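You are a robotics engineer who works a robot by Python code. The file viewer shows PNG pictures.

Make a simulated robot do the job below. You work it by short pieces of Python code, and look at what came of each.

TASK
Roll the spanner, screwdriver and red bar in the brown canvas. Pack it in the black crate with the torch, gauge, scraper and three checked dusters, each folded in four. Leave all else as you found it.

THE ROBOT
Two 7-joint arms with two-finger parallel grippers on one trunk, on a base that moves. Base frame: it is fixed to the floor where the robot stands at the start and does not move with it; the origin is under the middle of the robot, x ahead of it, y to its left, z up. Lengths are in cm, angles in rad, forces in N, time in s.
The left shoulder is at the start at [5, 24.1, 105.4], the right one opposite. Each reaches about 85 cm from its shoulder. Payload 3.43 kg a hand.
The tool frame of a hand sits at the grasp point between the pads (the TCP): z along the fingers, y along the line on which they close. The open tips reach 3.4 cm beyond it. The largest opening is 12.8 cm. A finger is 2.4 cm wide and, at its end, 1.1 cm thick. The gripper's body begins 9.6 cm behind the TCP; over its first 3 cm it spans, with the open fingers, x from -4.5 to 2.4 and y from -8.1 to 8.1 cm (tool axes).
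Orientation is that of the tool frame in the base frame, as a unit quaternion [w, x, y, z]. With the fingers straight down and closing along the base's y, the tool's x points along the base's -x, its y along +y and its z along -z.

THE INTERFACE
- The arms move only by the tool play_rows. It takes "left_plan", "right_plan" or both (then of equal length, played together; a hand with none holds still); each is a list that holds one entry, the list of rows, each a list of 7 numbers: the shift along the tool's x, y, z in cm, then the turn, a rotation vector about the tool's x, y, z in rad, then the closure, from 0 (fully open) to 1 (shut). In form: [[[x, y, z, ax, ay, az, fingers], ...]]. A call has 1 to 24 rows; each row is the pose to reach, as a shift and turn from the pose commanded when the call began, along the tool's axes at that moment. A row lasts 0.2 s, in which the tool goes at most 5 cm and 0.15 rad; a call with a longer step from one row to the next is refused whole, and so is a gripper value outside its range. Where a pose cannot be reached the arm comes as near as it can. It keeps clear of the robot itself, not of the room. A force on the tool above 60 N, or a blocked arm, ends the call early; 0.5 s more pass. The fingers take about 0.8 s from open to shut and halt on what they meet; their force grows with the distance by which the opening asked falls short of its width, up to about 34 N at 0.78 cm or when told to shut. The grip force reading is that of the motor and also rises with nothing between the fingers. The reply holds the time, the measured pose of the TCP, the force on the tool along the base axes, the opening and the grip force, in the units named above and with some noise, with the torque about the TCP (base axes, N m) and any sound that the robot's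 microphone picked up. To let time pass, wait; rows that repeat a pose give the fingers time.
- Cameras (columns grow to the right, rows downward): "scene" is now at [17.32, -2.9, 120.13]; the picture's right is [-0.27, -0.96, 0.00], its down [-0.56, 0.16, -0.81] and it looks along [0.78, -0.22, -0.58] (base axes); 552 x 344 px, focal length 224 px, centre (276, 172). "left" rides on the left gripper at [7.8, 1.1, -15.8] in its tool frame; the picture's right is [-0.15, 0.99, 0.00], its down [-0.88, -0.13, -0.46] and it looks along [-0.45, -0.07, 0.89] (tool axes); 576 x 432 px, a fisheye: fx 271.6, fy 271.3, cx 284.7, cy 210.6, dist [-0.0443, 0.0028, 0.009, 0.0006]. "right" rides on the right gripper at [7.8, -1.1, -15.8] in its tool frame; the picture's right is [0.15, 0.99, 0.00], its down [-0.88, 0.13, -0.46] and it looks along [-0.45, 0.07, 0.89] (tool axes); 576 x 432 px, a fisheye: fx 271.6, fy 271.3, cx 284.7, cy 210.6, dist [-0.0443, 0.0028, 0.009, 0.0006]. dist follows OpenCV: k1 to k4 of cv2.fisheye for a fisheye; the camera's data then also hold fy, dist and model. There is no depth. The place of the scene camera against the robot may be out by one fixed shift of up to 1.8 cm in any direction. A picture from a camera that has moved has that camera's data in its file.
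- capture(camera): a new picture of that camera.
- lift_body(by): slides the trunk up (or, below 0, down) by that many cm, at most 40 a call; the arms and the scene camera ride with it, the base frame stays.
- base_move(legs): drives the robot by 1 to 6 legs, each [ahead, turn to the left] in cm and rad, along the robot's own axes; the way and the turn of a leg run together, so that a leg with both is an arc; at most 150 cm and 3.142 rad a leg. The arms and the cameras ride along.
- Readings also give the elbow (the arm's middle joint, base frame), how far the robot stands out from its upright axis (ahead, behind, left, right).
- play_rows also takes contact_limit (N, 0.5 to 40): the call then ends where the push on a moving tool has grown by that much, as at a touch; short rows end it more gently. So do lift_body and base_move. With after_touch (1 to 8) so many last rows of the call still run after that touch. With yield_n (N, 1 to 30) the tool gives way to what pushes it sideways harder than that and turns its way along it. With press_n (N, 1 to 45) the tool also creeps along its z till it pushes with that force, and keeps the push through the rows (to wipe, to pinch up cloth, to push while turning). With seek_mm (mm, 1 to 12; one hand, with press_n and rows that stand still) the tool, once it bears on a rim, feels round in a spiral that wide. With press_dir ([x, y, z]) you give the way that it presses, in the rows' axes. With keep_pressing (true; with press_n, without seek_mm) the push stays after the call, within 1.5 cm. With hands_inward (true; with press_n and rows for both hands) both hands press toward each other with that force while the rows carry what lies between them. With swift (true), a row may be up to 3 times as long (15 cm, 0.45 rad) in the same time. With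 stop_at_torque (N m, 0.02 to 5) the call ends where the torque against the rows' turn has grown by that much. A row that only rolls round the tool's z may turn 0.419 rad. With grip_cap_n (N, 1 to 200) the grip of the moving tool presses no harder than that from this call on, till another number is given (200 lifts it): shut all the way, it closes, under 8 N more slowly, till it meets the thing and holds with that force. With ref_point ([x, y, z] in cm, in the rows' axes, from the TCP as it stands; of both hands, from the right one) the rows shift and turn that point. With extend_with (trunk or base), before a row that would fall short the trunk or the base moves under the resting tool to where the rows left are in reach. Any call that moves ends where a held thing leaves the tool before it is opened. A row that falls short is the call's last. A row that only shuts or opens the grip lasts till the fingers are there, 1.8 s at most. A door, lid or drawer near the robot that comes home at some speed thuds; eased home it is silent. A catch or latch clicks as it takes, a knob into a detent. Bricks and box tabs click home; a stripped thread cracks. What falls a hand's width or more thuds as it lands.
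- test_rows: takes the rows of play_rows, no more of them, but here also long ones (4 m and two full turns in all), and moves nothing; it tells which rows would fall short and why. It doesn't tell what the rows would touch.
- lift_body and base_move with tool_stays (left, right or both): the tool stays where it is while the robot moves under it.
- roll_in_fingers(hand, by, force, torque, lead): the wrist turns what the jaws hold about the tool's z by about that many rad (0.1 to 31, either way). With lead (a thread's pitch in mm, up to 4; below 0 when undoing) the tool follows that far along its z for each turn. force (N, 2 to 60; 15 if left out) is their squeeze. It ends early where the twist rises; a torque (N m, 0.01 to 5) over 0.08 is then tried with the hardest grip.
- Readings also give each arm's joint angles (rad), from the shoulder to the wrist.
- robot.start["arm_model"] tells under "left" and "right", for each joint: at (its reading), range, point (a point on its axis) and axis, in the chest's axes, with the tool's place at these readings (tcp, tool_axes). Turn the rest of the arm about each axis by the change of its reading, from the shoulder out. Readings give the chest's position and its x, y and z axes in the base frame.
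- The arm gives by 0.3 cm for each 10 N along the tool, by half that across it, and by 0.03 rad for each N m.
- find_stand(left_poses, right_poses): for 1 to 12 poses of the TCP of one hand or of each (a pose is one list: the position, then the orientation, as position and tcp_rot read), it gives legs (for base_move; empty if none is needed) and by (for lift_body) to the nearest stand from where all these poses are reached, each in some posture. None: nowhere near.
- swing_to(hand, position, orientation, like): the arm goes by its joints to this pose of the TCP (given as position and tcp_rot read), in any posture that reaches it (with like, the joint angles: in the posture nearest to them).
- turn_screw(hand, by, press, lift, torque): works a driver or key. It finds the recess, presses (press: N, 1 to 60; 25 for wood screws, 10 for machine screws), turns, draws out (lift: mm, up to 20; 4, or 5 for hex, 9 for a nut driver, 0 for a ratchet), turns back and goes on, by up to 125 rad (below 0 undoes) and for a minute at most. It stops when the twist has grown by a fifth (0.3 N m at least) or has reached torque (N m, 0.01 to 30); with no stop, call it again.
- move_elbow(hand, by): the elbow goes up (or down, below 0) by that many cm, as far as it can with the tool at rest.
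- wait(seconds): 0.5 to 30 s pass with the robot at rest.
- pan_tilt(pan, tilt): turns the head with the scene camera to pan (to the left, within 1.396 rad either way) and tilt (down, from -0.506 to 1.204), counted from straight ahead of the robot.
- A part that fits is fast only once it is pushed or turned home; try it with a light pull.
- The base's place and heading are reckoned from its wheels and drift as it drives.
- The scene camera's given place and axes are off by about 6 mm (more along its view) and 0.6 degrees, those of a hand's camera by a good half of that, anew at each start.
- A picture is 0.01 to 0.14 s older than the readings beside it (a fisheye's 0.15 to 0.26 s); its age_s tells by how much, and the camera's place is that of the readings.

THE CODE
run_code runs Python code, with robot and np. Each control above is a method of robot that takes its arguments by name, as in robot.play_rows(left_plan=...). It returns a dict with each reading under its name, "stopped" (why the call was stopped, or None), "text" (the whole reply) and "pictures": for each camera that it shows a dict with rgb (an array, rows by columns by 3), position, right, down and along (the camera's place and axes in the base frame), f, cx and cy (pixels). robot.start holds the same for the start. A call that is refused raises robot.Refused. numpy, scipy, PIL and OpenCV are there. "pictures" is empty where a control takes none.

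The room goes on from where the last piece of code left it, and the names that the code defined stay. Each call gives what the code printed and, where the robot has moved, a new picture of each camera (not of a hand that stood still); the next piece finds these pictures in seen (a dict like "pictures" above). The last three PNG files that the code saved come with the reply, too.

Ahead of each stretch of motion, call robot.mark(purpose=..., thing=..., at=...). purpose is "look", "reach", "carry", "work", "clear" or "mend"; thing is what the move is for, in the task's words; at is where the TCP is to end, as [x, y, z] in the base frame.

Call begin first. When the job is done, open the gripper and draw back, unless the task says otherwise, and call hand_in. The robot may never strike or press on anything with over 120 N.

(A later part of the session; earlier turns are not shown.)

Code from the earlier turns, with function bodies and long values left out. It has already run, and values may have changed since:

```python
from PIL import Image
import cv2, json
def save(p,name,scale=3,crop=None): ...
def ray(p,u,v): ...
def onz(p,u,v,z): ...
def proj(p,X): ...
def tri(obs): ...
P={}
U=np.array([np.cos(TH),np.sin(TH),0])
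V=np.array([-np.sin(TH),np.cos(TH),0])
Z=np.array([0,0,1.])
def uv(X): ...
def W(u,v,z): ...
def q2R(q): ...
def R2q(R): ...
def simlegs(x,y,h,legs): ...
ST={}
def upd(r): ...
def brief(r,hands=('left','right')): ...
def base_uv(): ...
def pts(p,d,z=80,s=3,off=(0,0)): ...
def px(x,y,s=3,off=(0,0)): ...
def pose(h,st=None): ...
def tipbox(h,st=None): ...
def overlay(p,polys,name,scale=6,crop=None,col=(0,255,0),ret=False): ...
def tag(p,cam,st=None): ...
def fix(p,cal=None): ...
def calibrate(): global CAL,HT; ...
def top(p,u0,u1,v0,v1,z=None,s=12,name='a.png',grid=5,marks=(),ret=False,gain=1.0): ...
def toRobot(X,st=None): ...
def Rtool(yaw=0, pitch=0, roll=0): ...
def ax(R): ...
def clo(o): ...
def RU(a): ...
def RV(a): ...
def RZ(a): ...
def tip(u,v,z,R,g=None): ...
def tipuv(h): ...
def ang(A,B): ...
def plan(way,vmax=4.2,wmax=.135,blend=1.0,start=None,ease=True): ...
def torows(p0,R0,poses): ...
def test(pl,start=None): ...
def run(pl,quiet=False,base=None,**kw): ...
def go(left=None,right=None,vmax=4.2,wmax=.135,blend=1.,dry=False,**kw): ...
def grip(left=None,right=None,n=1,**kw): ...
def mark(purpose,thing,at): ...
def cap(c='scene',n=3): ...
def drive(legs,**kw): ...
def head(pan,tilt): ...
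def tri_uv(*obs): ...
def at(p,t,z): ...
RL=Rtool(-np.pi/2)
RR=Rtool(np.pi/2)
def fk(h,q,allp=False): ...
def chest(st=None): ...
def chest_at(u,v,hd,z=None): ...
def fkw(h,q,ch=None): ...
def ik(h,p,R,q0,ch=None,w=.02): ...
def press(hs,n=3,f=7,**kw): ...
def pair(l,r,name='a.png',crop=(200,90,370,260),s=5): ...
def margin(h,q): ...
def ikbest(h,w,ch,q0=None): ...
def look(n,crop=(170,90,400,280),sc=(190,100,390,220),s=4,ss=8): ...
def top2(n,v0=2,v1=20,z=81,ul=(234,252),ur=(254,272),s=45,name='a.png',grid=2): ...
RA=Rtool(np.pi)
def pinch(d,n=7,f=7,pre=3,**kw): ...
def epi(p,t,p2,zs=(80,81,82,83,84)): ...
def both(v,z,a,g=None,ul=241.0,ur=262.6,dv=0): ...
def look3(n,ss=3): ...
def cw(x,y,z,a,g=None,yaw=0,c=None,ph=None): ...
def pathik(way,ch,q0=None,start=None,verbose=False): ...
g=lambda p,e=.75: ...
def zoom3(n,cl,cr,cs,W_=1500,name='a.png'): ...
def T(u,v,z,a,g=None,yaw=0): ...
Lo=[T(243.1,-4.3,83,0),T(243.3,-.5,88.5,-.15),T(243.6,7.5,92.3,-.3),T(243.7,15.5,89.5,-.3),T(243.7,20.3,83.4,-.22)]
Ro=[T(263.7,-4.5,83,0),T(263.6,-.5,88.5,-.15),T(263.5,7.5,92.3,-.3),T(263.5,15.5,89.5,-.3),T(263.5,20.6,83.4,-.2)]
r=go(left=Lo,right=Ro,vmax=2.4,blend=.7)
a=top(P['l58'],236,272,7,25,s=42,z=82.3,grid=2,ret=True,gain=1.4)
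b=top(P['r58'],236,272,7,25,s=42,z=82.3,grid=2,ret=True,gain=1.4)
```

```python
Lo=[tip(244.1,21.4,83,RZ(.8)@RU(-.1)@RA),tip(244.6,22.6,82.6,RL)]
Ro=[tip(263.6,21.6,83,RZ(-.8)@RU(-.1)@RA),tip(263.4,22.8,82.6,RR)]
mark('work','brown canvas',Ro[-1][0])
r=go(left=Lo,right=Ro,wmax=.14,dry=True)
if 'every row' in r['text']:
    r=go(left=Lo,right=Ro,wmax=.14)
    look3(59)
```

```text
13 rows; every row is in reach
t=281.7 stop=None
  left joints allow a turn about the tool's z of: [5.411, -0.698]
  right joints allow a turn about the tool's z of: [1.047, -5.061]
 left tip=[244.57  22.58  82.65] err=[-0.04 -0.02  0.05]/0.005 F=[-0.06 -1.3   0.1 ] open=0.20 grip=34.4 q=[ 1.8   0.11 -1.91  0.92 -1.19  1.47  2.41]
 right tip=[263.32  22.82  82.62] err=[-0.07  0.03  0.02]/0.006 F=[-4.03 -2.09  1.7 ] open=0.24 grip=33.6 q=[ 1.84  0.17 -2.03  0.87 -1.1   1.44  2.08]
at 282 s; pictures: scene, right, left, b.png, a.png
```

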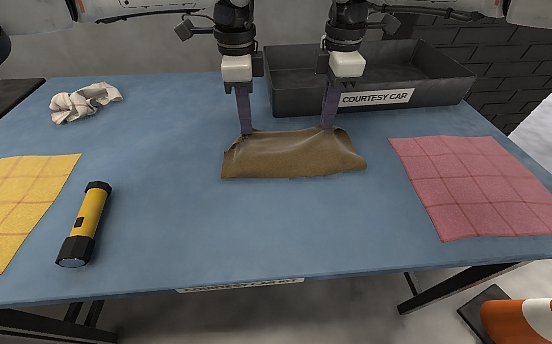

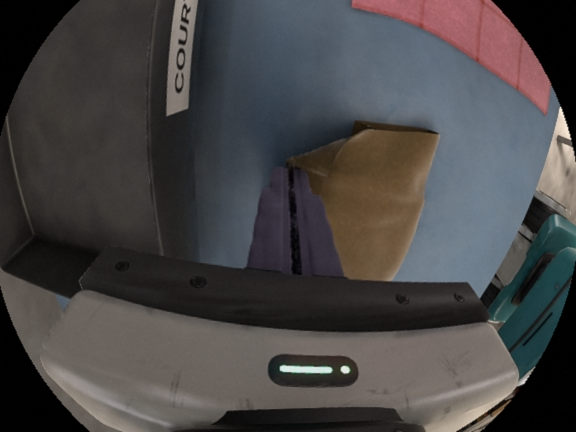

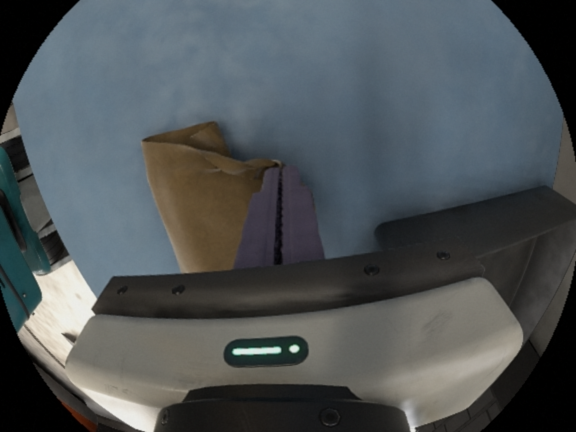

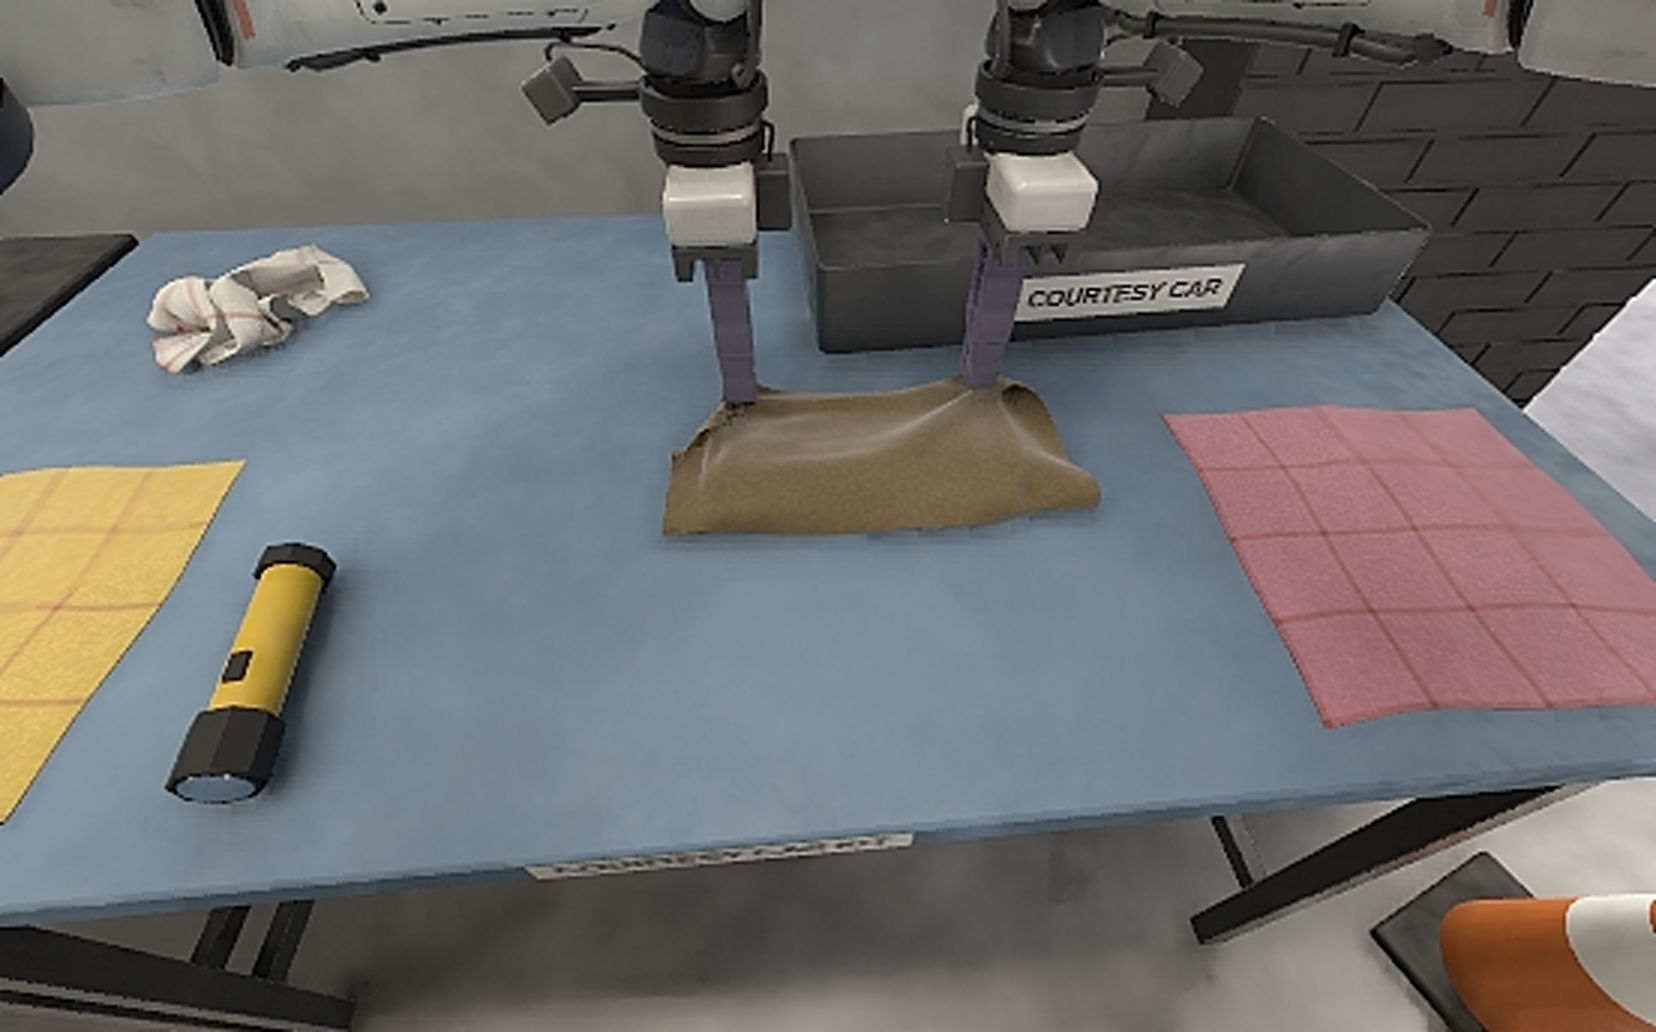

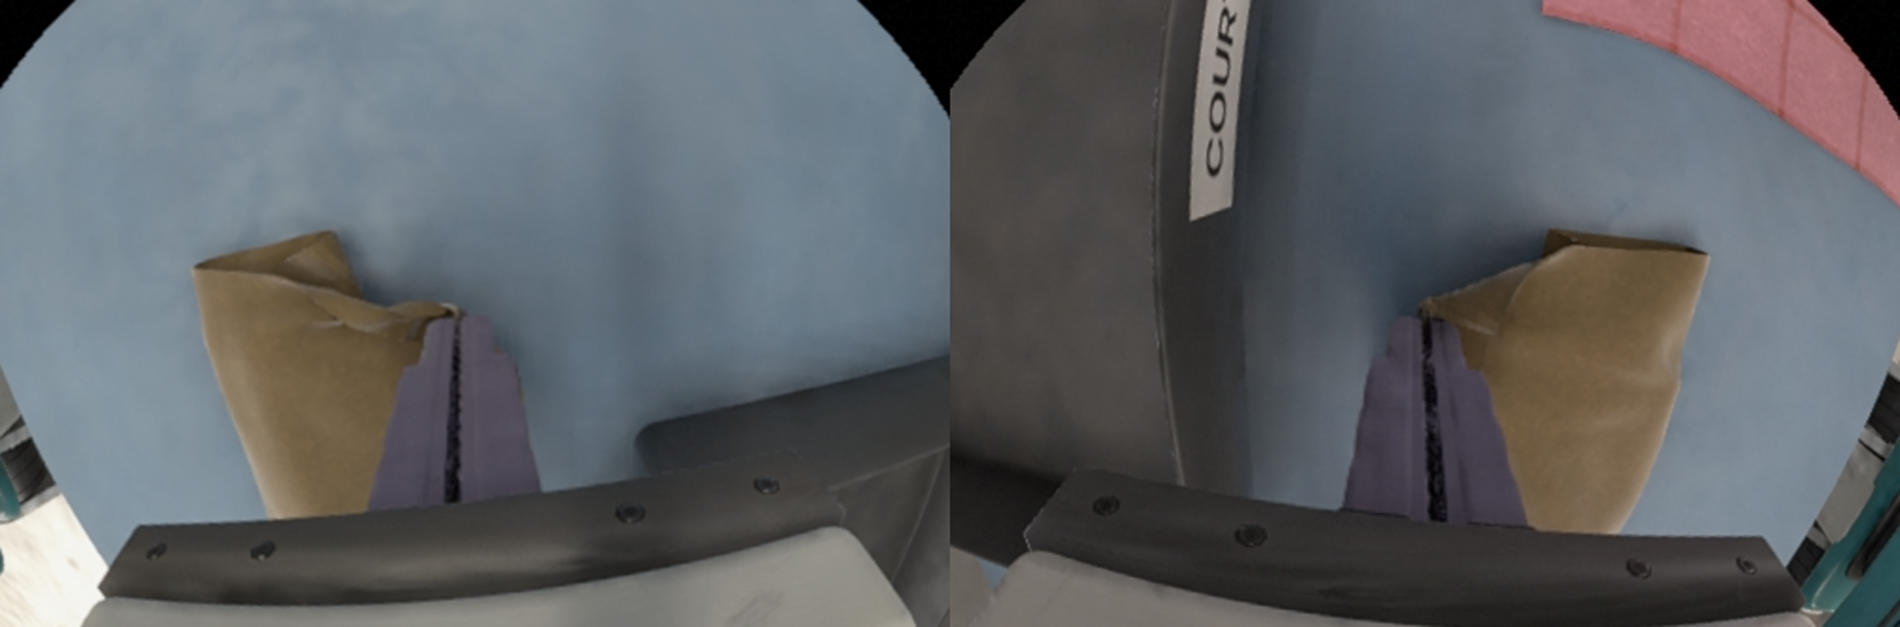

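```python
mark('work','brown canvas',tip(263.4,24.2,81.6,RR)[0])
r=go(left=[tip(244.5,24.0,81.7,RL)],right=[tip(263.6,24.2,81.7,RR)],vmax=1)
look3(60)
P['s60a']=P['s60']
mark('clear','brown canvas',tip(261.5,13.5,86,RR)[0])
pl={}
for h,sg in(('left',-1),('right',1)):
    p,R=pose(h)
    pl[h]=[(p,R,clo(1.4)),(p+V*.3,R,clo(2.2)),(p+V*.8+U*sg*.3,R,clo(2.4)),(p+V*1.4+U*sg*.8+Z*.6,R,clo(2.4)),(p+V*1.8+U*sg*1.2+Z*2.2,R,clo(2.4))]
pl1=plan({'left':[tip(244.5,22,86.5,RL,clo(5)),tip(246.3,13.7,86,RL,clo(10))],'right':[tip(263.5,22,86.5,RR,clo(5)),tip(261.6,13.7,86,RR,clo(10))]},vmax=3.5,start={h:pl[h][-1][:2] for h in pl})
for h in pl: pl[h]+= [(p,R,min(gg,clo(2.4))) for p,R,gg in pl1[h]]
r=test(pl)
if 'every row' in r['text']:
    r=run(pl);look3(61)
save(g(P['s60a']),'c.png',8,(200,105,385,195))
```

```text
t=282.9 stop=None
  left joints allow a turn about the tool's z of: [5.236, -0.698]
  right joints allow a turn about the tool's z of: [1.047, -5.061]
 left tip=[244.53  24.02  81.69] err=[ 0.03  0.02 -0.01]/0.002 F=[ 0.24 -0.66  0.3 ] open=0.20 grip=33.6 q=[ 1.77  0.07 -1.92  0.81 -1.2   1.48  2.35]
 right tip=[263.63  24.18  81.72] err=[ 0.05 -0.01  0.02]/0.006 F=[-3.55  0.1   2.5 ] open=0.24 grip=34.4 q=[ 1.79  0.12 -2.03  0.74 -1.1   1.46  2.02]
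11 rows; every row is in reach
t=286.1 stop=None
  left joints allow a turn about the tool's z of: [5.76, -0.524]
  right joints allow a turn about the tool's z of: [0.873, -5.411]
 left tip=[246.27  13.67  86.02] err=[-0.04 -0.03  0.02]/0.003 F=[ 1.3  -0.06  1.1 ] open=9.96 grip=0.0 q=[ 1.94  0.23 -1.87  1.38 -1.17  1.45  2.73]
 right tip=[261.62  13.7   85.94] err=[-0.   -0.01 -0.06]/0.009 F=[-1.15  1.71  0.6 ] open=10.00 grip=0.0 q=[ 2.03  0.37 -2.01  1.43 -1.11  1.39  2.4 ]
at 286 s; pictures: scene, right, left, b.png, a.png, c.png
```

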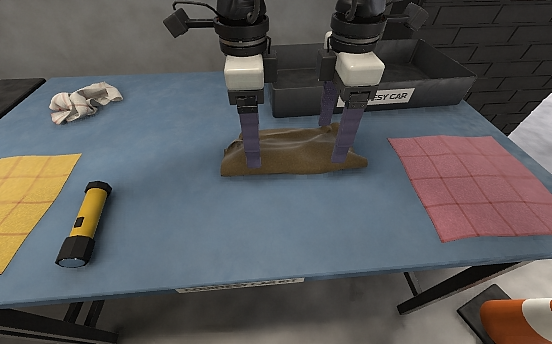

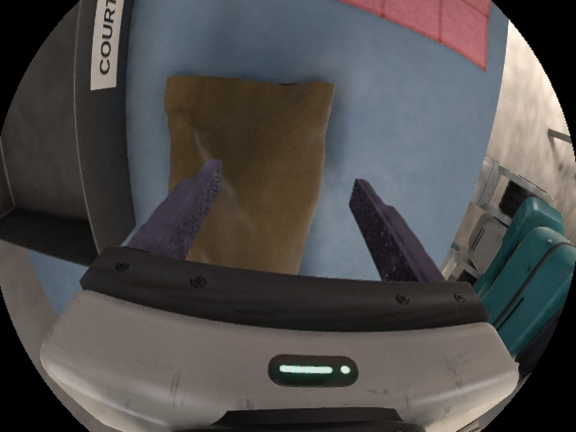

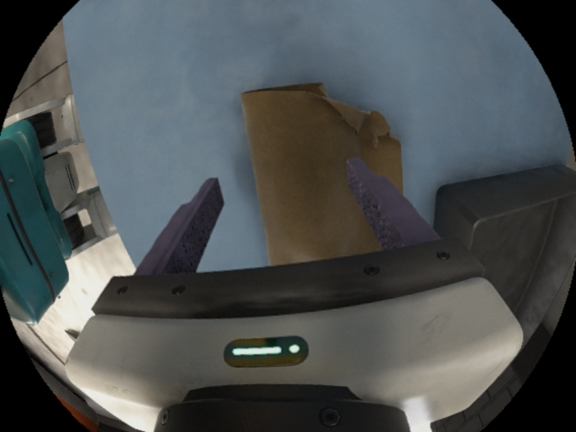

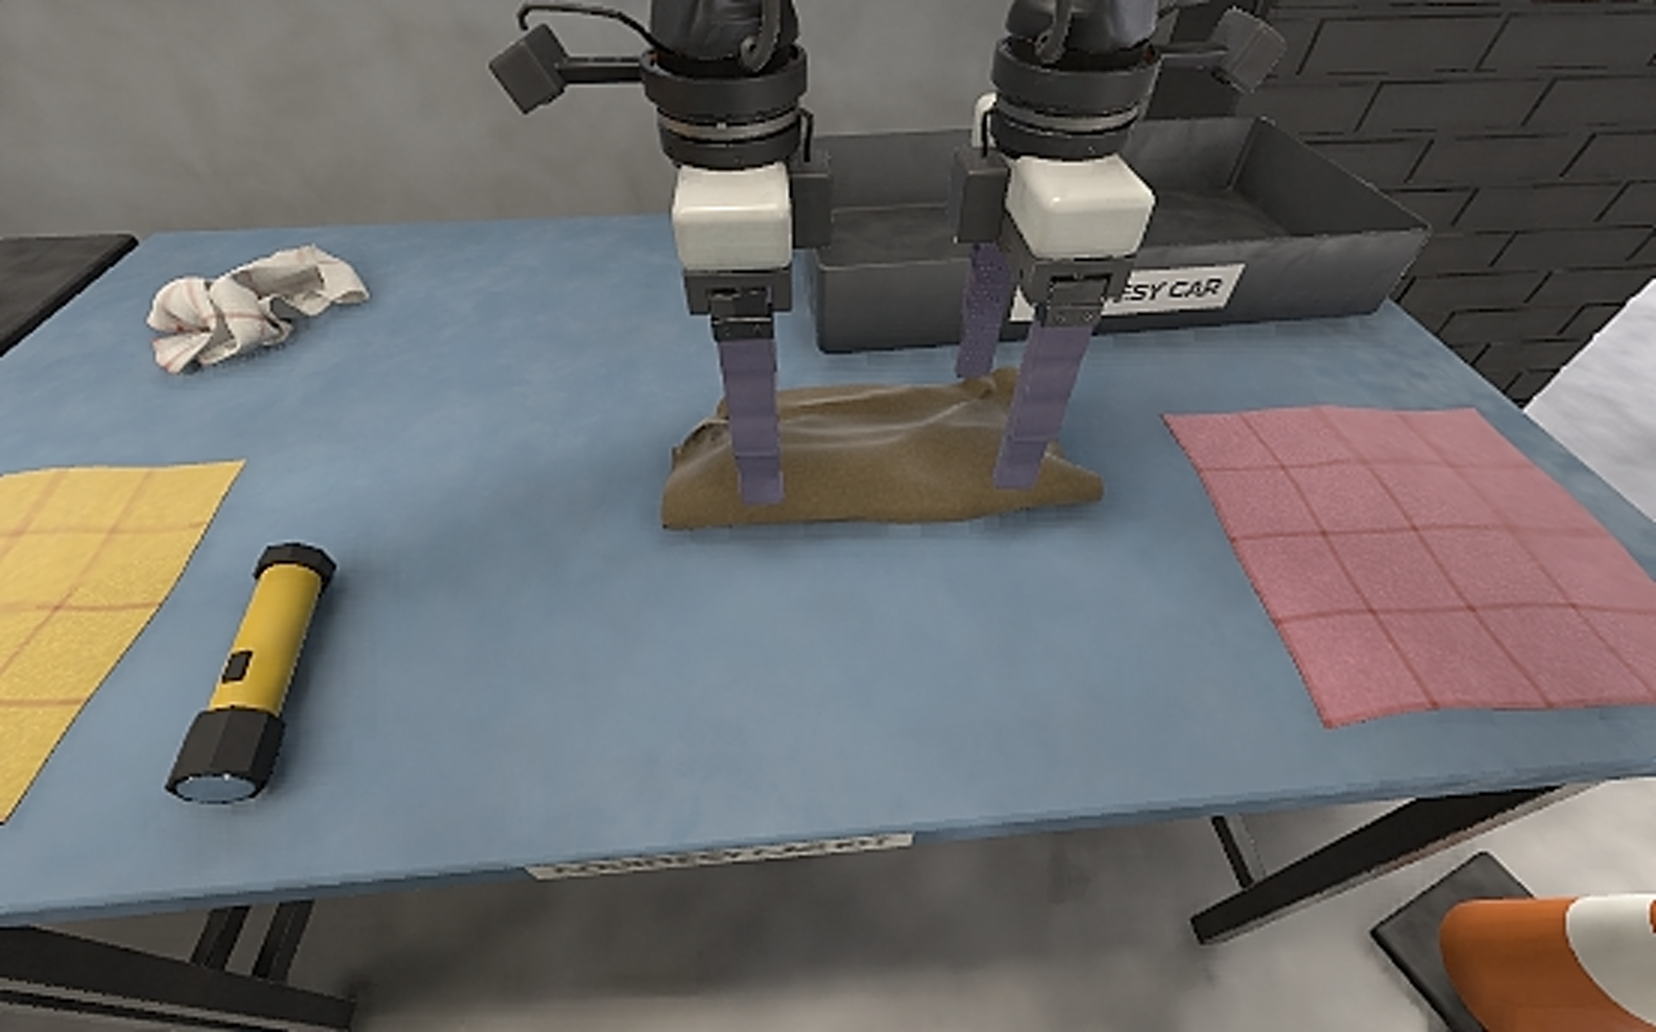

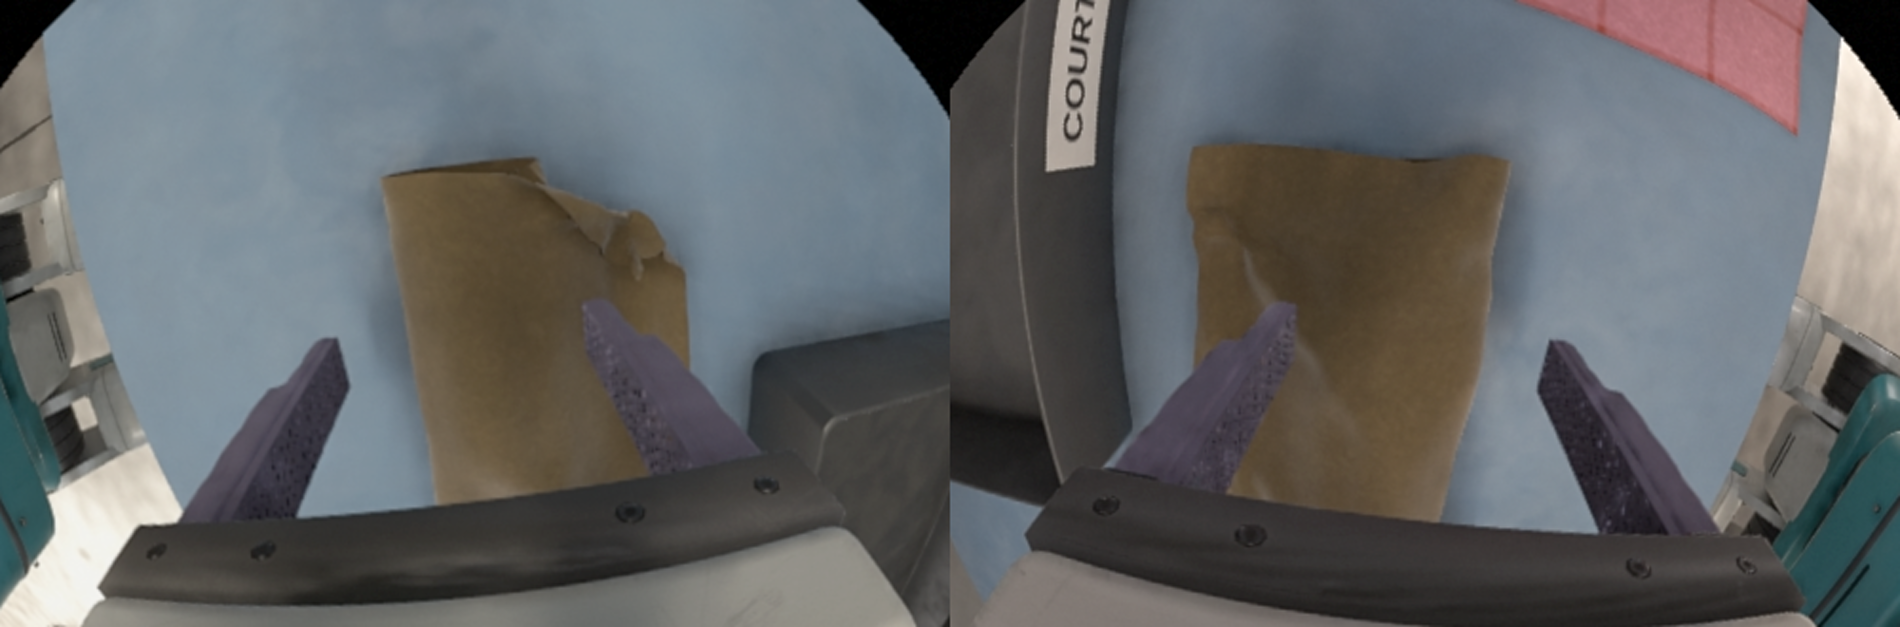

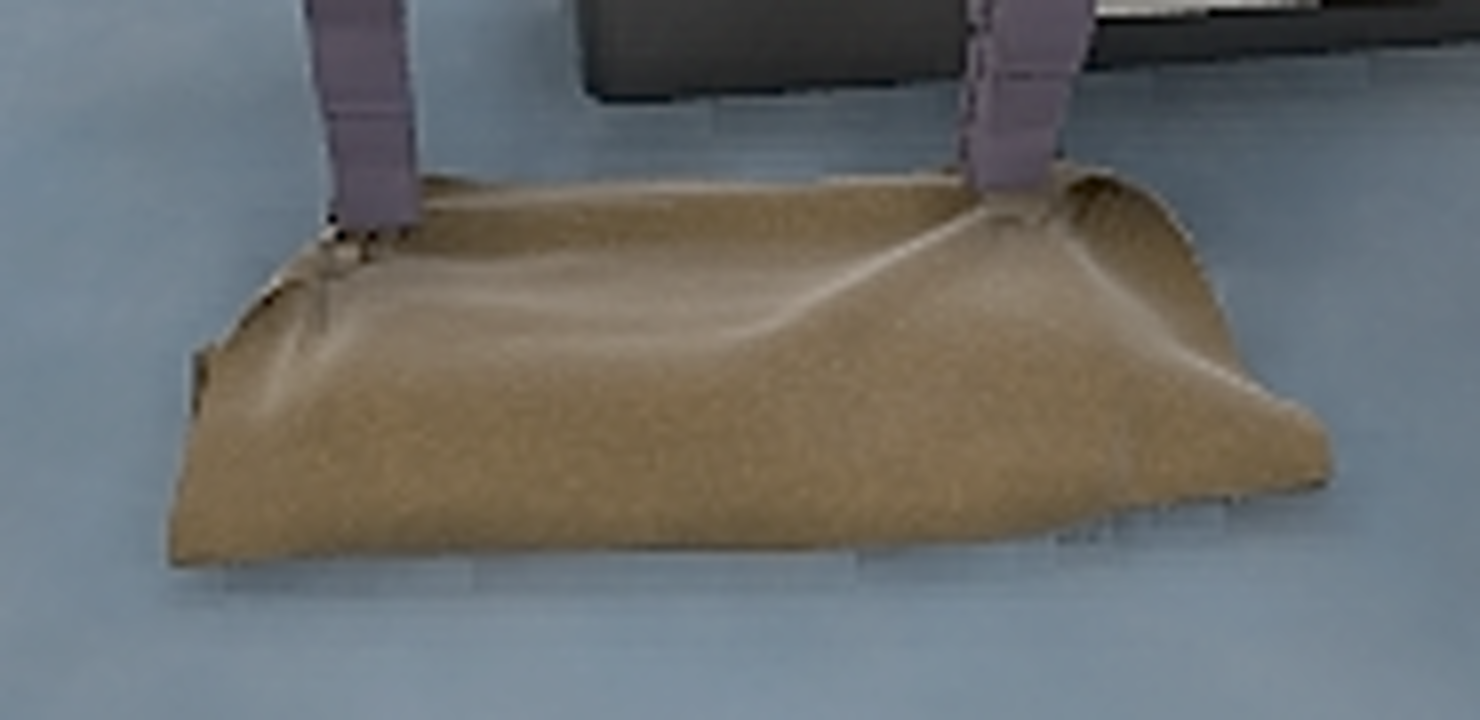

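```python
a=top(P['l61'],236,272,7,28,s=36,z=81,grid=2,ret=True,gain=1.4);b=top(P['r61'],236,272,7,28,s=36,z=81,grid=2,ret=True,gain=1.4)
Image.fromarray(np.vstack([a,b])).save('c.png')
top(P['s61'],236,272,7,28,s=40,z=80.5,grid=2,name='a.png',gain=1.4)
s=P['s61']
print('crate bottom',at(s,px(822,352),80),at(s,px(1375,312),80))
print('rim',[at(s,px(*t),88.2) for t in((815,267),(1428,227),(1262,117),(792,141))])
```

```text
crate bottom [251.58  31.08  80.  ] [305.11  33.39  80.  ]
rim [array([251.05,  30.91,  88.2 ]), array([304.86,  33.63,  88.2 ]), array([304.07,  60.7 ,  88.2 ]), array([250.45,  57.58,  88.2 ])]
at 286 s; pictures: c.png, a.png
```

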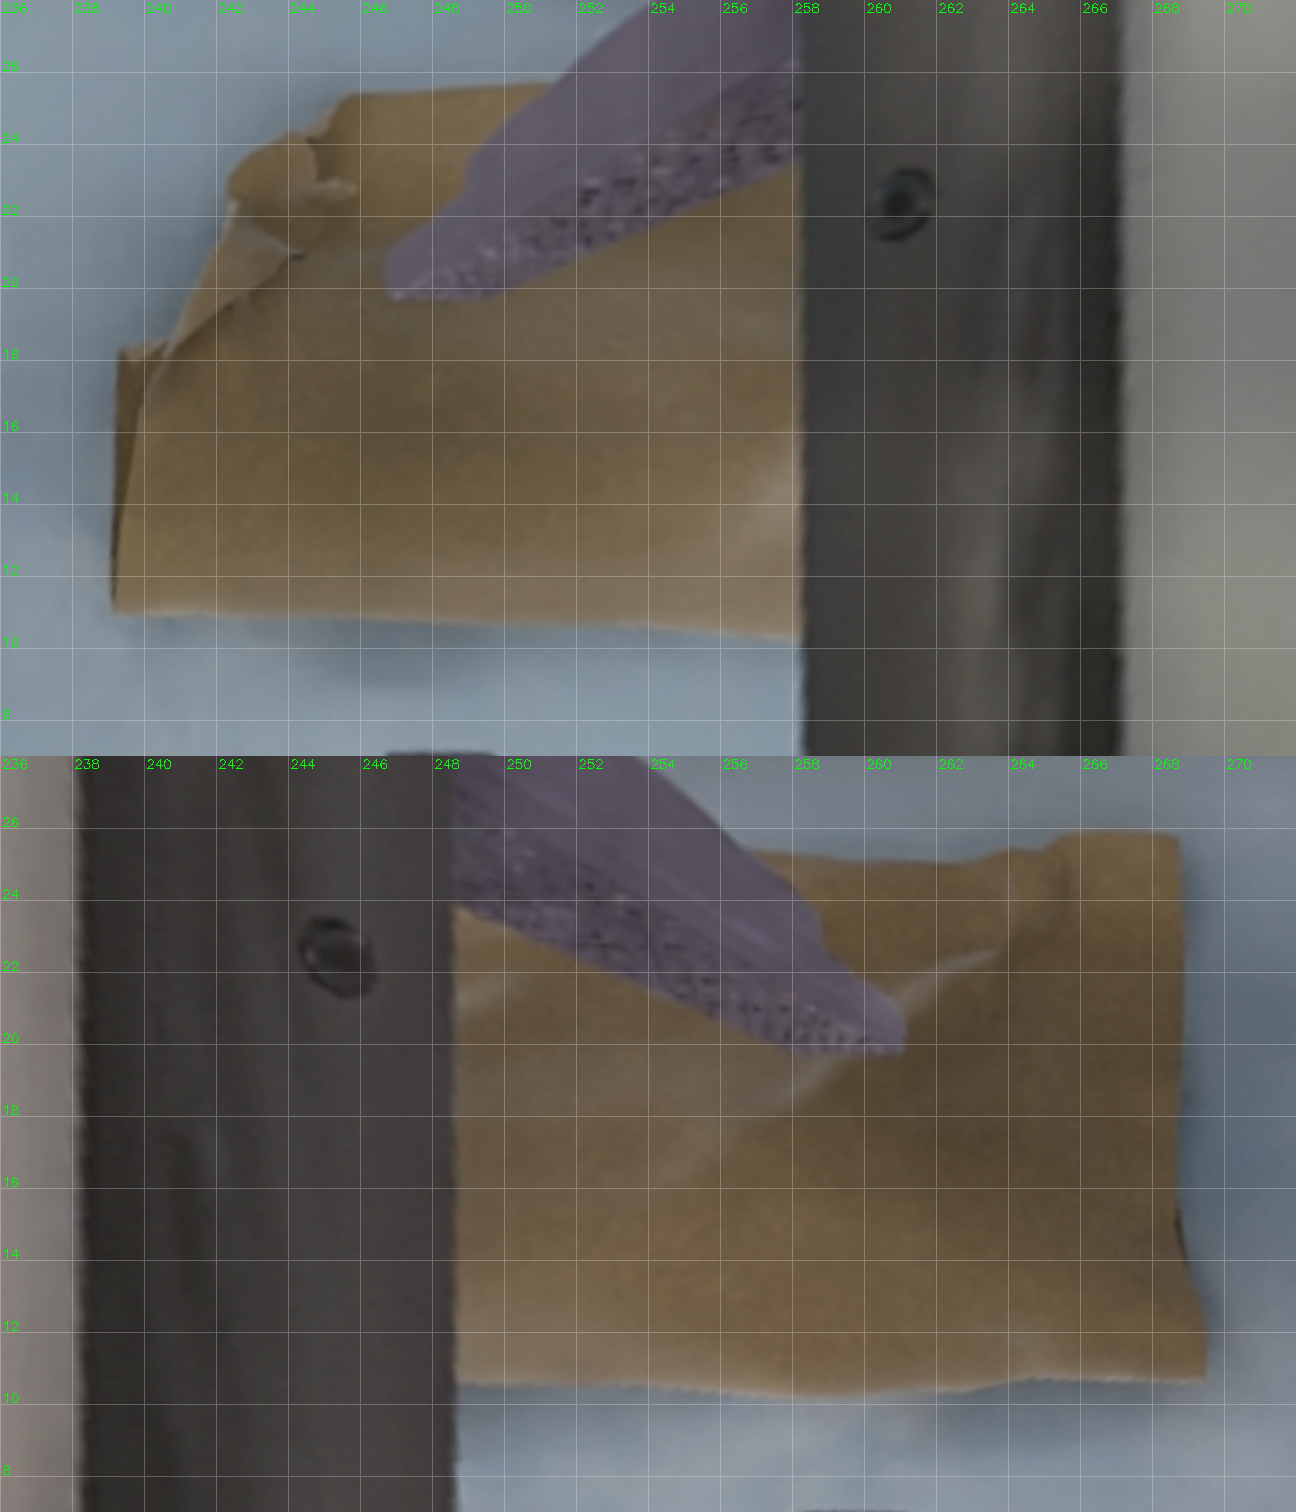

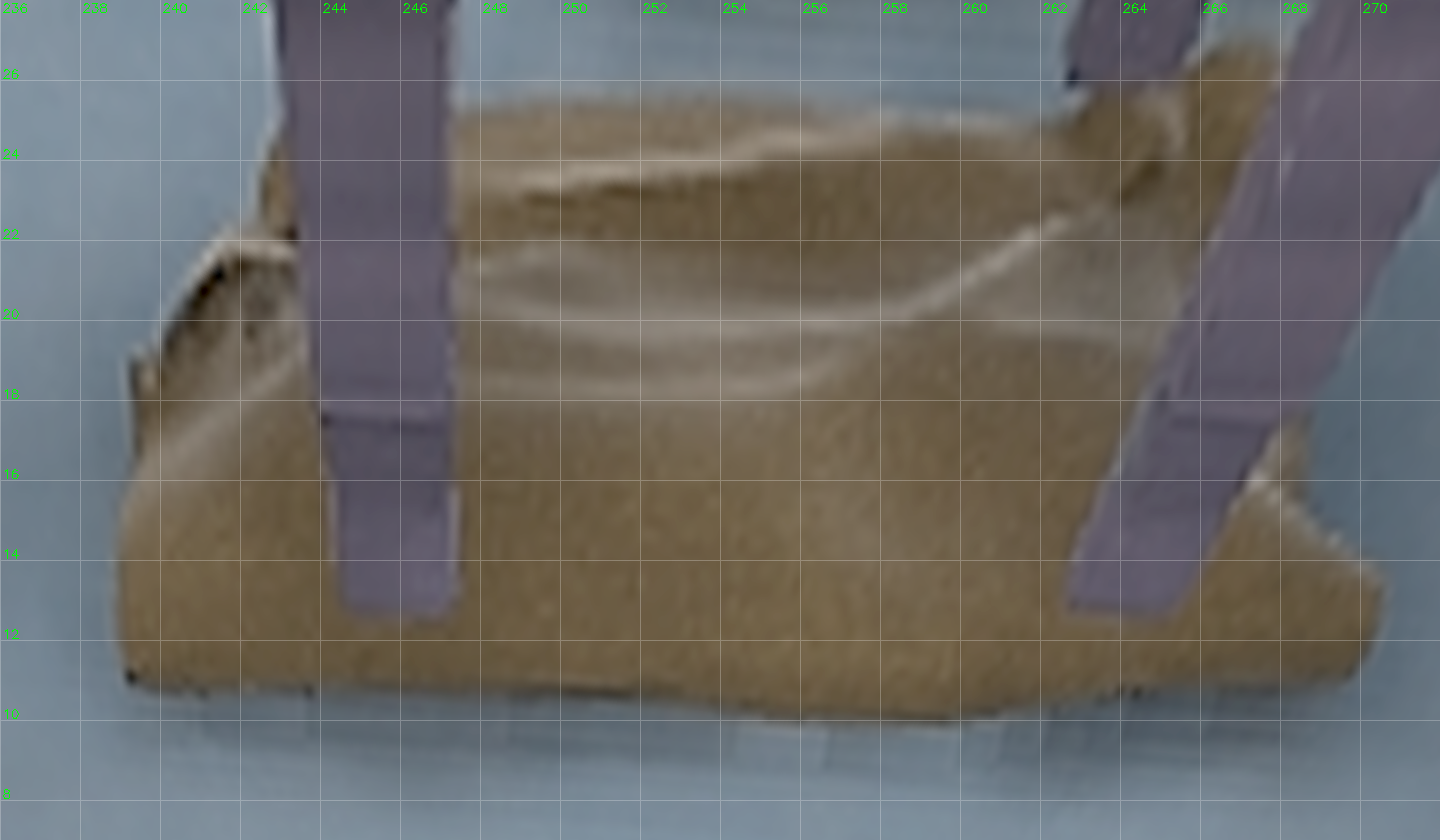

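```python
print(robot.start['stands out'],ST['stands out'])
ims=[cv2.resize(g(P[k],.8),None,fx=1.55,fy=1.55,interpolation=cv2.INTER_CUBIC) for k in('l61','r61','r51','l56')]
Image.fromarray(np.vstack([np.hstack(ims[:2]),np.hstack(ims[2:])])).save('a.png')
print([k for k in P])
print(robot.find_stand(right_poses=[list(map(float,tip(268,52,81,RR)[0]))+list(map(float,R2q(RR)))])['text'])
```

```text
[48.0, 28.0, 35.0, 56.0] [58.0, 28.0, 36.0, 41.0]
['s0', 'l0', 'r0', 's1', 's2', 'l2', 'r2', 's3', 'l3', 'r3', 's4', 'l4', 'l5', 's5', 'l6', 'l7', 'l8', 's8', 'l9', 's9', 'l10', 'l11', 'l12', 's12', 'l13', 'l14', 'l15', 'l16', 's17', 'r17', 'l17', 'l18', 'r18', 's18', 'l19', 'r19', 'l20', 'r20', 's20', 'l21', 'r21', 'l22', 'r22', 's22', 'l23', 'r23', 's23', 'l24', 'r24', 's24', 'l25', 'r25', 's25', 'l26', 'r26', 's26', 'l27', 'r27', 's27', 'l28', 'r28', 's28', 'l29', 'r29', 's29', 'l30', 'r30', 's30', 'l31', 'r31', 's31', 'l32', 'r32', 's32', 'l33', 'r33', 's33', 'l34', 'r34', 's34', 'l35', 'r35', 's35', 'l36', 'r36', 's36', 'l37', 'r37', 's37', 'l38', 'r38', 's38', 'l39', 'r39', 's39', 'l40', 'r40', 's40', 'l41', 'r41', 's41', 'l42', 'r42', 's42', 'l43', 'r43', 's43', 'l44', 'r44', 's44', 'l45', 'r45', 's45', 'l46', 'r46', 's46', 'l47', 'r47', 's47', 'l48', 'r48', 's48', 'r49', 'l49', 'l50', 'r50', 's50', 'l51', 'r51', 's51', 'l52', 'r52', 's52', 'l53', 'r53', 's53', 'l54', 'r54', 's54', 'l55', 'r55', 's55', 'l56', 'r56', 's56', 'l57', 'r57', 's57', 'l58', 'r58', 's58', 'l59', 'r59', 's59', 'l60', 'r60', 's60', 's60a', 'l61', 'r61', 's61']
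legs: None
by: None
at 286 s; pictures: scene, a.png
```

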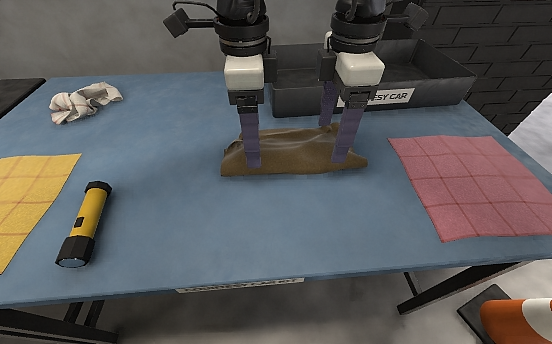

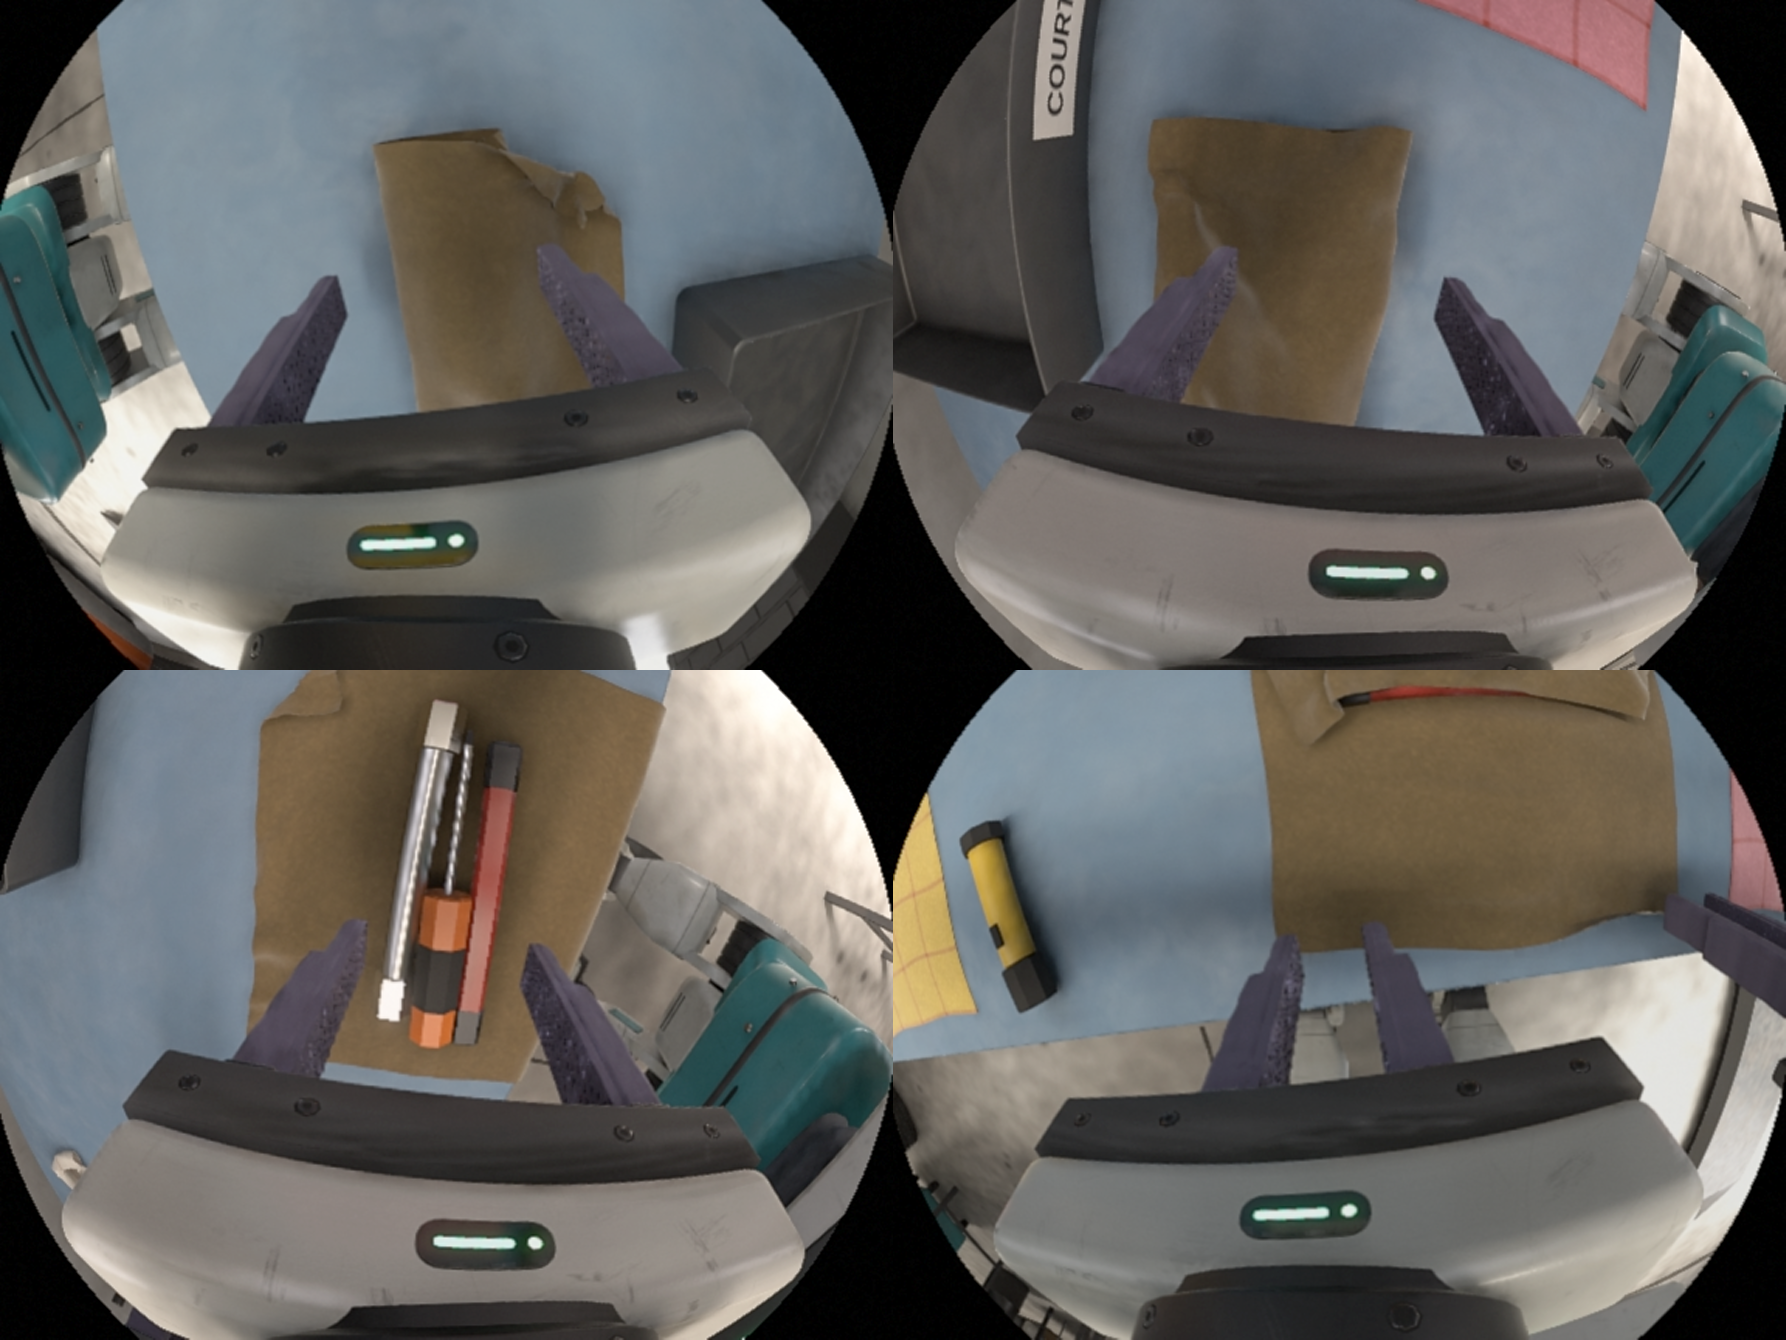

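```python
def tochest(Xuv):
    c,Rc=chest();d=Rc.T@(W(*Xuv)-c);return np.round([d[0],d[1],Xuv[2]],1)
for a,b in(((482.6,231),(537.4,268.4)),((511,202.6),(551.6,240.6))):
    X,e=tri_uv((P['r51'],a),(P['r61'],b));print(X,e,tochest(X))
ims=[cv2.resize(np.ascontiguousarray(g(P[k],.7)[c[1]:c[3],c[0]:c[2]]),(600,900),interpolation=cv2.INTER_CUBIC) for k,c in(('l61',(0,90,160,330)),('r61',(416,130,576,370)),('r51',(376,90,576,390)))]
Image.fromarray(np.hstack(ims)).save('a.png')
```

```text
[255.99 -20.31  88.02] [0.68 0.68] [16.9 -8.7 88. ]
[259.38 -25.98  85.28] [0.3 0.3] [ 11.6 -12.6  85.3]
at 286 s; pictures: a.png
```

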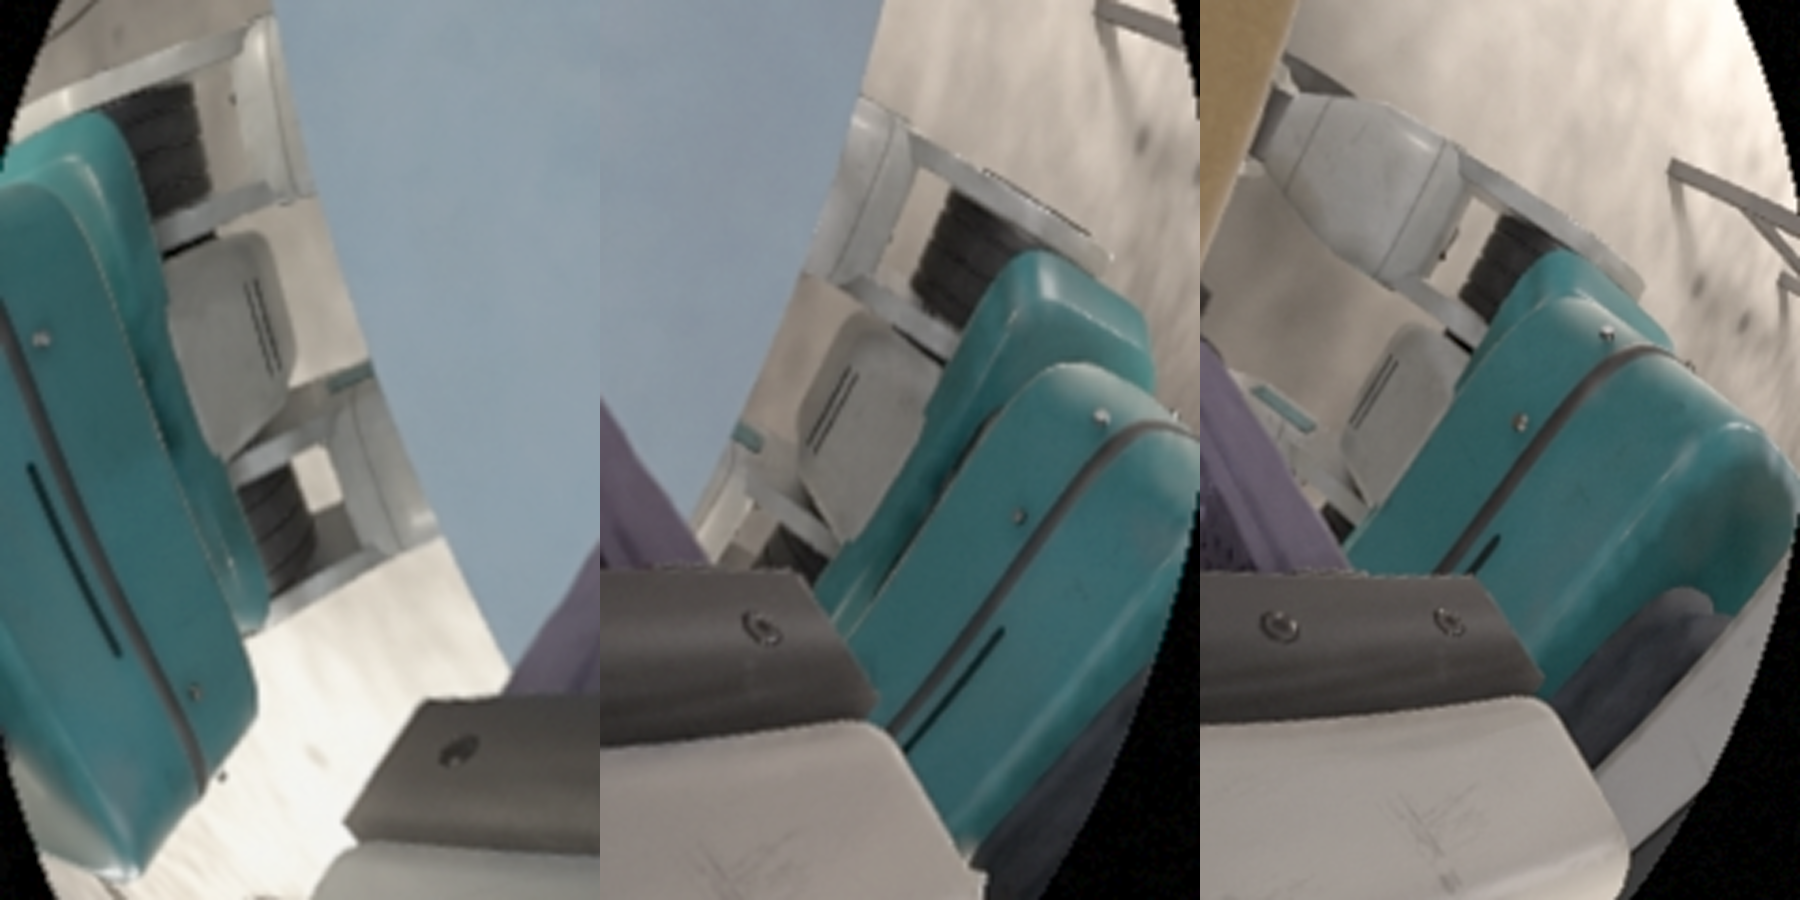

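```python
chB=chest_at(269,-33,2.45)
def relpose(h,ch):
    c,Rc=chest();p,R=pose(h);return ch[0]+ch[1]@(Rc.T@(p-c)),ch[1]@Rc.T@R
st=relpose('right',chB);print(uv(st[0]))
for nm,R0 in(('RR',RR),):
    Rq=lambda a:RZ(.047)@RU(a)@R0
    way={'right':[tip(253,14.3,86,R0),tip(253,14.3,80.5,R0),tip(253,14.3,84,R0),tip(270,25,96,R0),tip(286,41,95,Rq(0)),tip(286,42,85,Rq(0)),tip(286,47,83.5,Rq(.05)),tip(286,52,81.5,Rq(.16))]}
    print(nm,pathik(way,chB,start={'right':st},verbose=True))
```

```text
[236.6    8.23  89.34]
right [237.82   8.68  89.35] [ 2.05  0.41 -2.03  1.48 -1.11  1.38  2.48] 0.0
right [240.05   9.51  89.36] [ 2.08  0.47 -2.06  1.56 -1.12  1.36  2.61] 0.0
right [242.28  10.33  89.36] [ 2.12  0.54 -2.09  1.64 -1.12  1.35  2.74] 0.0
right [244.51  11.16  89.37] [ 2.15  0.61 -2.12  1.71 -1.12  1.34  2.86] 0.0
right [246.73  11.98  89.38] [ 2.19  0.68 -2.16  1.77 -1.13  1.34  2.98] 0.0
right [248.96  12.81  89.39] [ 2.42  0.61 -2.47  1.83 -0.95  1.16  2.98] 0.0
right [251.13  13.61  89.29] [ 2.47  0.65 -2.55  1.83 -0.9   1.16  2.98] 1.18
right [252.64  14.17  88.02] [ 2.43  0.72 -2.55  1.82 -0.92  1.19  2.98] 2.51
right [253.03  14.32  85.92] [ 2.38  0.74 -2.55  1.82 -0.95  1.16  2.98] 2.98
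right [253.74  14.76  87.11] [ 2.42  0.77 -2.55  1.83 -0.96  1.2   2.98] 2.81
right [256.05  16.22  89.5 ] [ 2.5   0.86 -2.55  1.85 -1.    1.29  2.98] 2.29
right [259.01  18.08  91.64] [ 2.59  0.98 -2.55  1.88 -1.06  1.4   2.98] 1.56
right [262.01  19.97  93.76] [ 2.68  1.09 -2.55  1.9  -1.12  1.52  2.98] 0.65
right [265.    21.85  95.87] [ 2.78  1.19 -2.55  1.88 -1.17  1.65  2.95] 0.0
right [267.99  23.78  97.89] [ 2.86  1.26 -2.55  1.82 -1.21  1.77  2.87] 0.0
right [270.96  26.08  99.08] [ 2.91  1.33 -2.54  1.75 -1.26  1.87  2.77] 0.0
right [273.88  28.88  99.15] [ 2.94  1.38 -2.55  1.65 -1.34  1.94  2.64] 0.0
right [276.79  31.79  98.98] [ 2.95  1.42 -2.54  1.54 -1.42  1.97  2.49] 0.0
right [279.71  34.71  98.79] [ 2.94  1.43 -2.55  1.41 -1.49  1.98  2.34] 0.0
right [282.6   37.6   98.58] [ 2.9   1.41 -2.55  1.26 -1.52  1.96  2.17] 0.0
right [285.03  40.1   97.75] [ 2.84  1.38 -2.55  1.11 -1.53  1.91  2.03] 0.0
right [285.93  41.29  94.86] [ 2.78  1.41 -2.55  1.08 -1.54  1.84  1.99] 0.0
right [286.    41.94  91.  ] [ 2.7   1.45 -2.55  1.09 -1.55  1.76  1.99] 0.0
right [286.    43.91  88.16] [ 2.55  1.41 -2.55  1.01 -1.46  1.62  1.94] 0.0
right [286.01  47.48  86.54] [ 2.33  1.31 -2.51  0.83 -1.32  1.47  1.83] 0.0
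right [286.02  50.32  85.35] [ 2.16  1.24 -2.48  0.69 -1.21  1.37  1.75] 0.0
right [286.03  51.46  84.86] [ 2.09  1.21 -2.46  0.62 -1.17  1.33  1.72] 0.0
RR {'right': (np.float64(2.98), 8, array([0.02, 0.81, 0.02, 0.59, 1.32, 0.03, 0.02]), array([ 2.09,  1.21, -2.46,  0.62, -1.17,  1.33,  1.72]))}
at 286 s; pictures: none, as the robot has not moved
```

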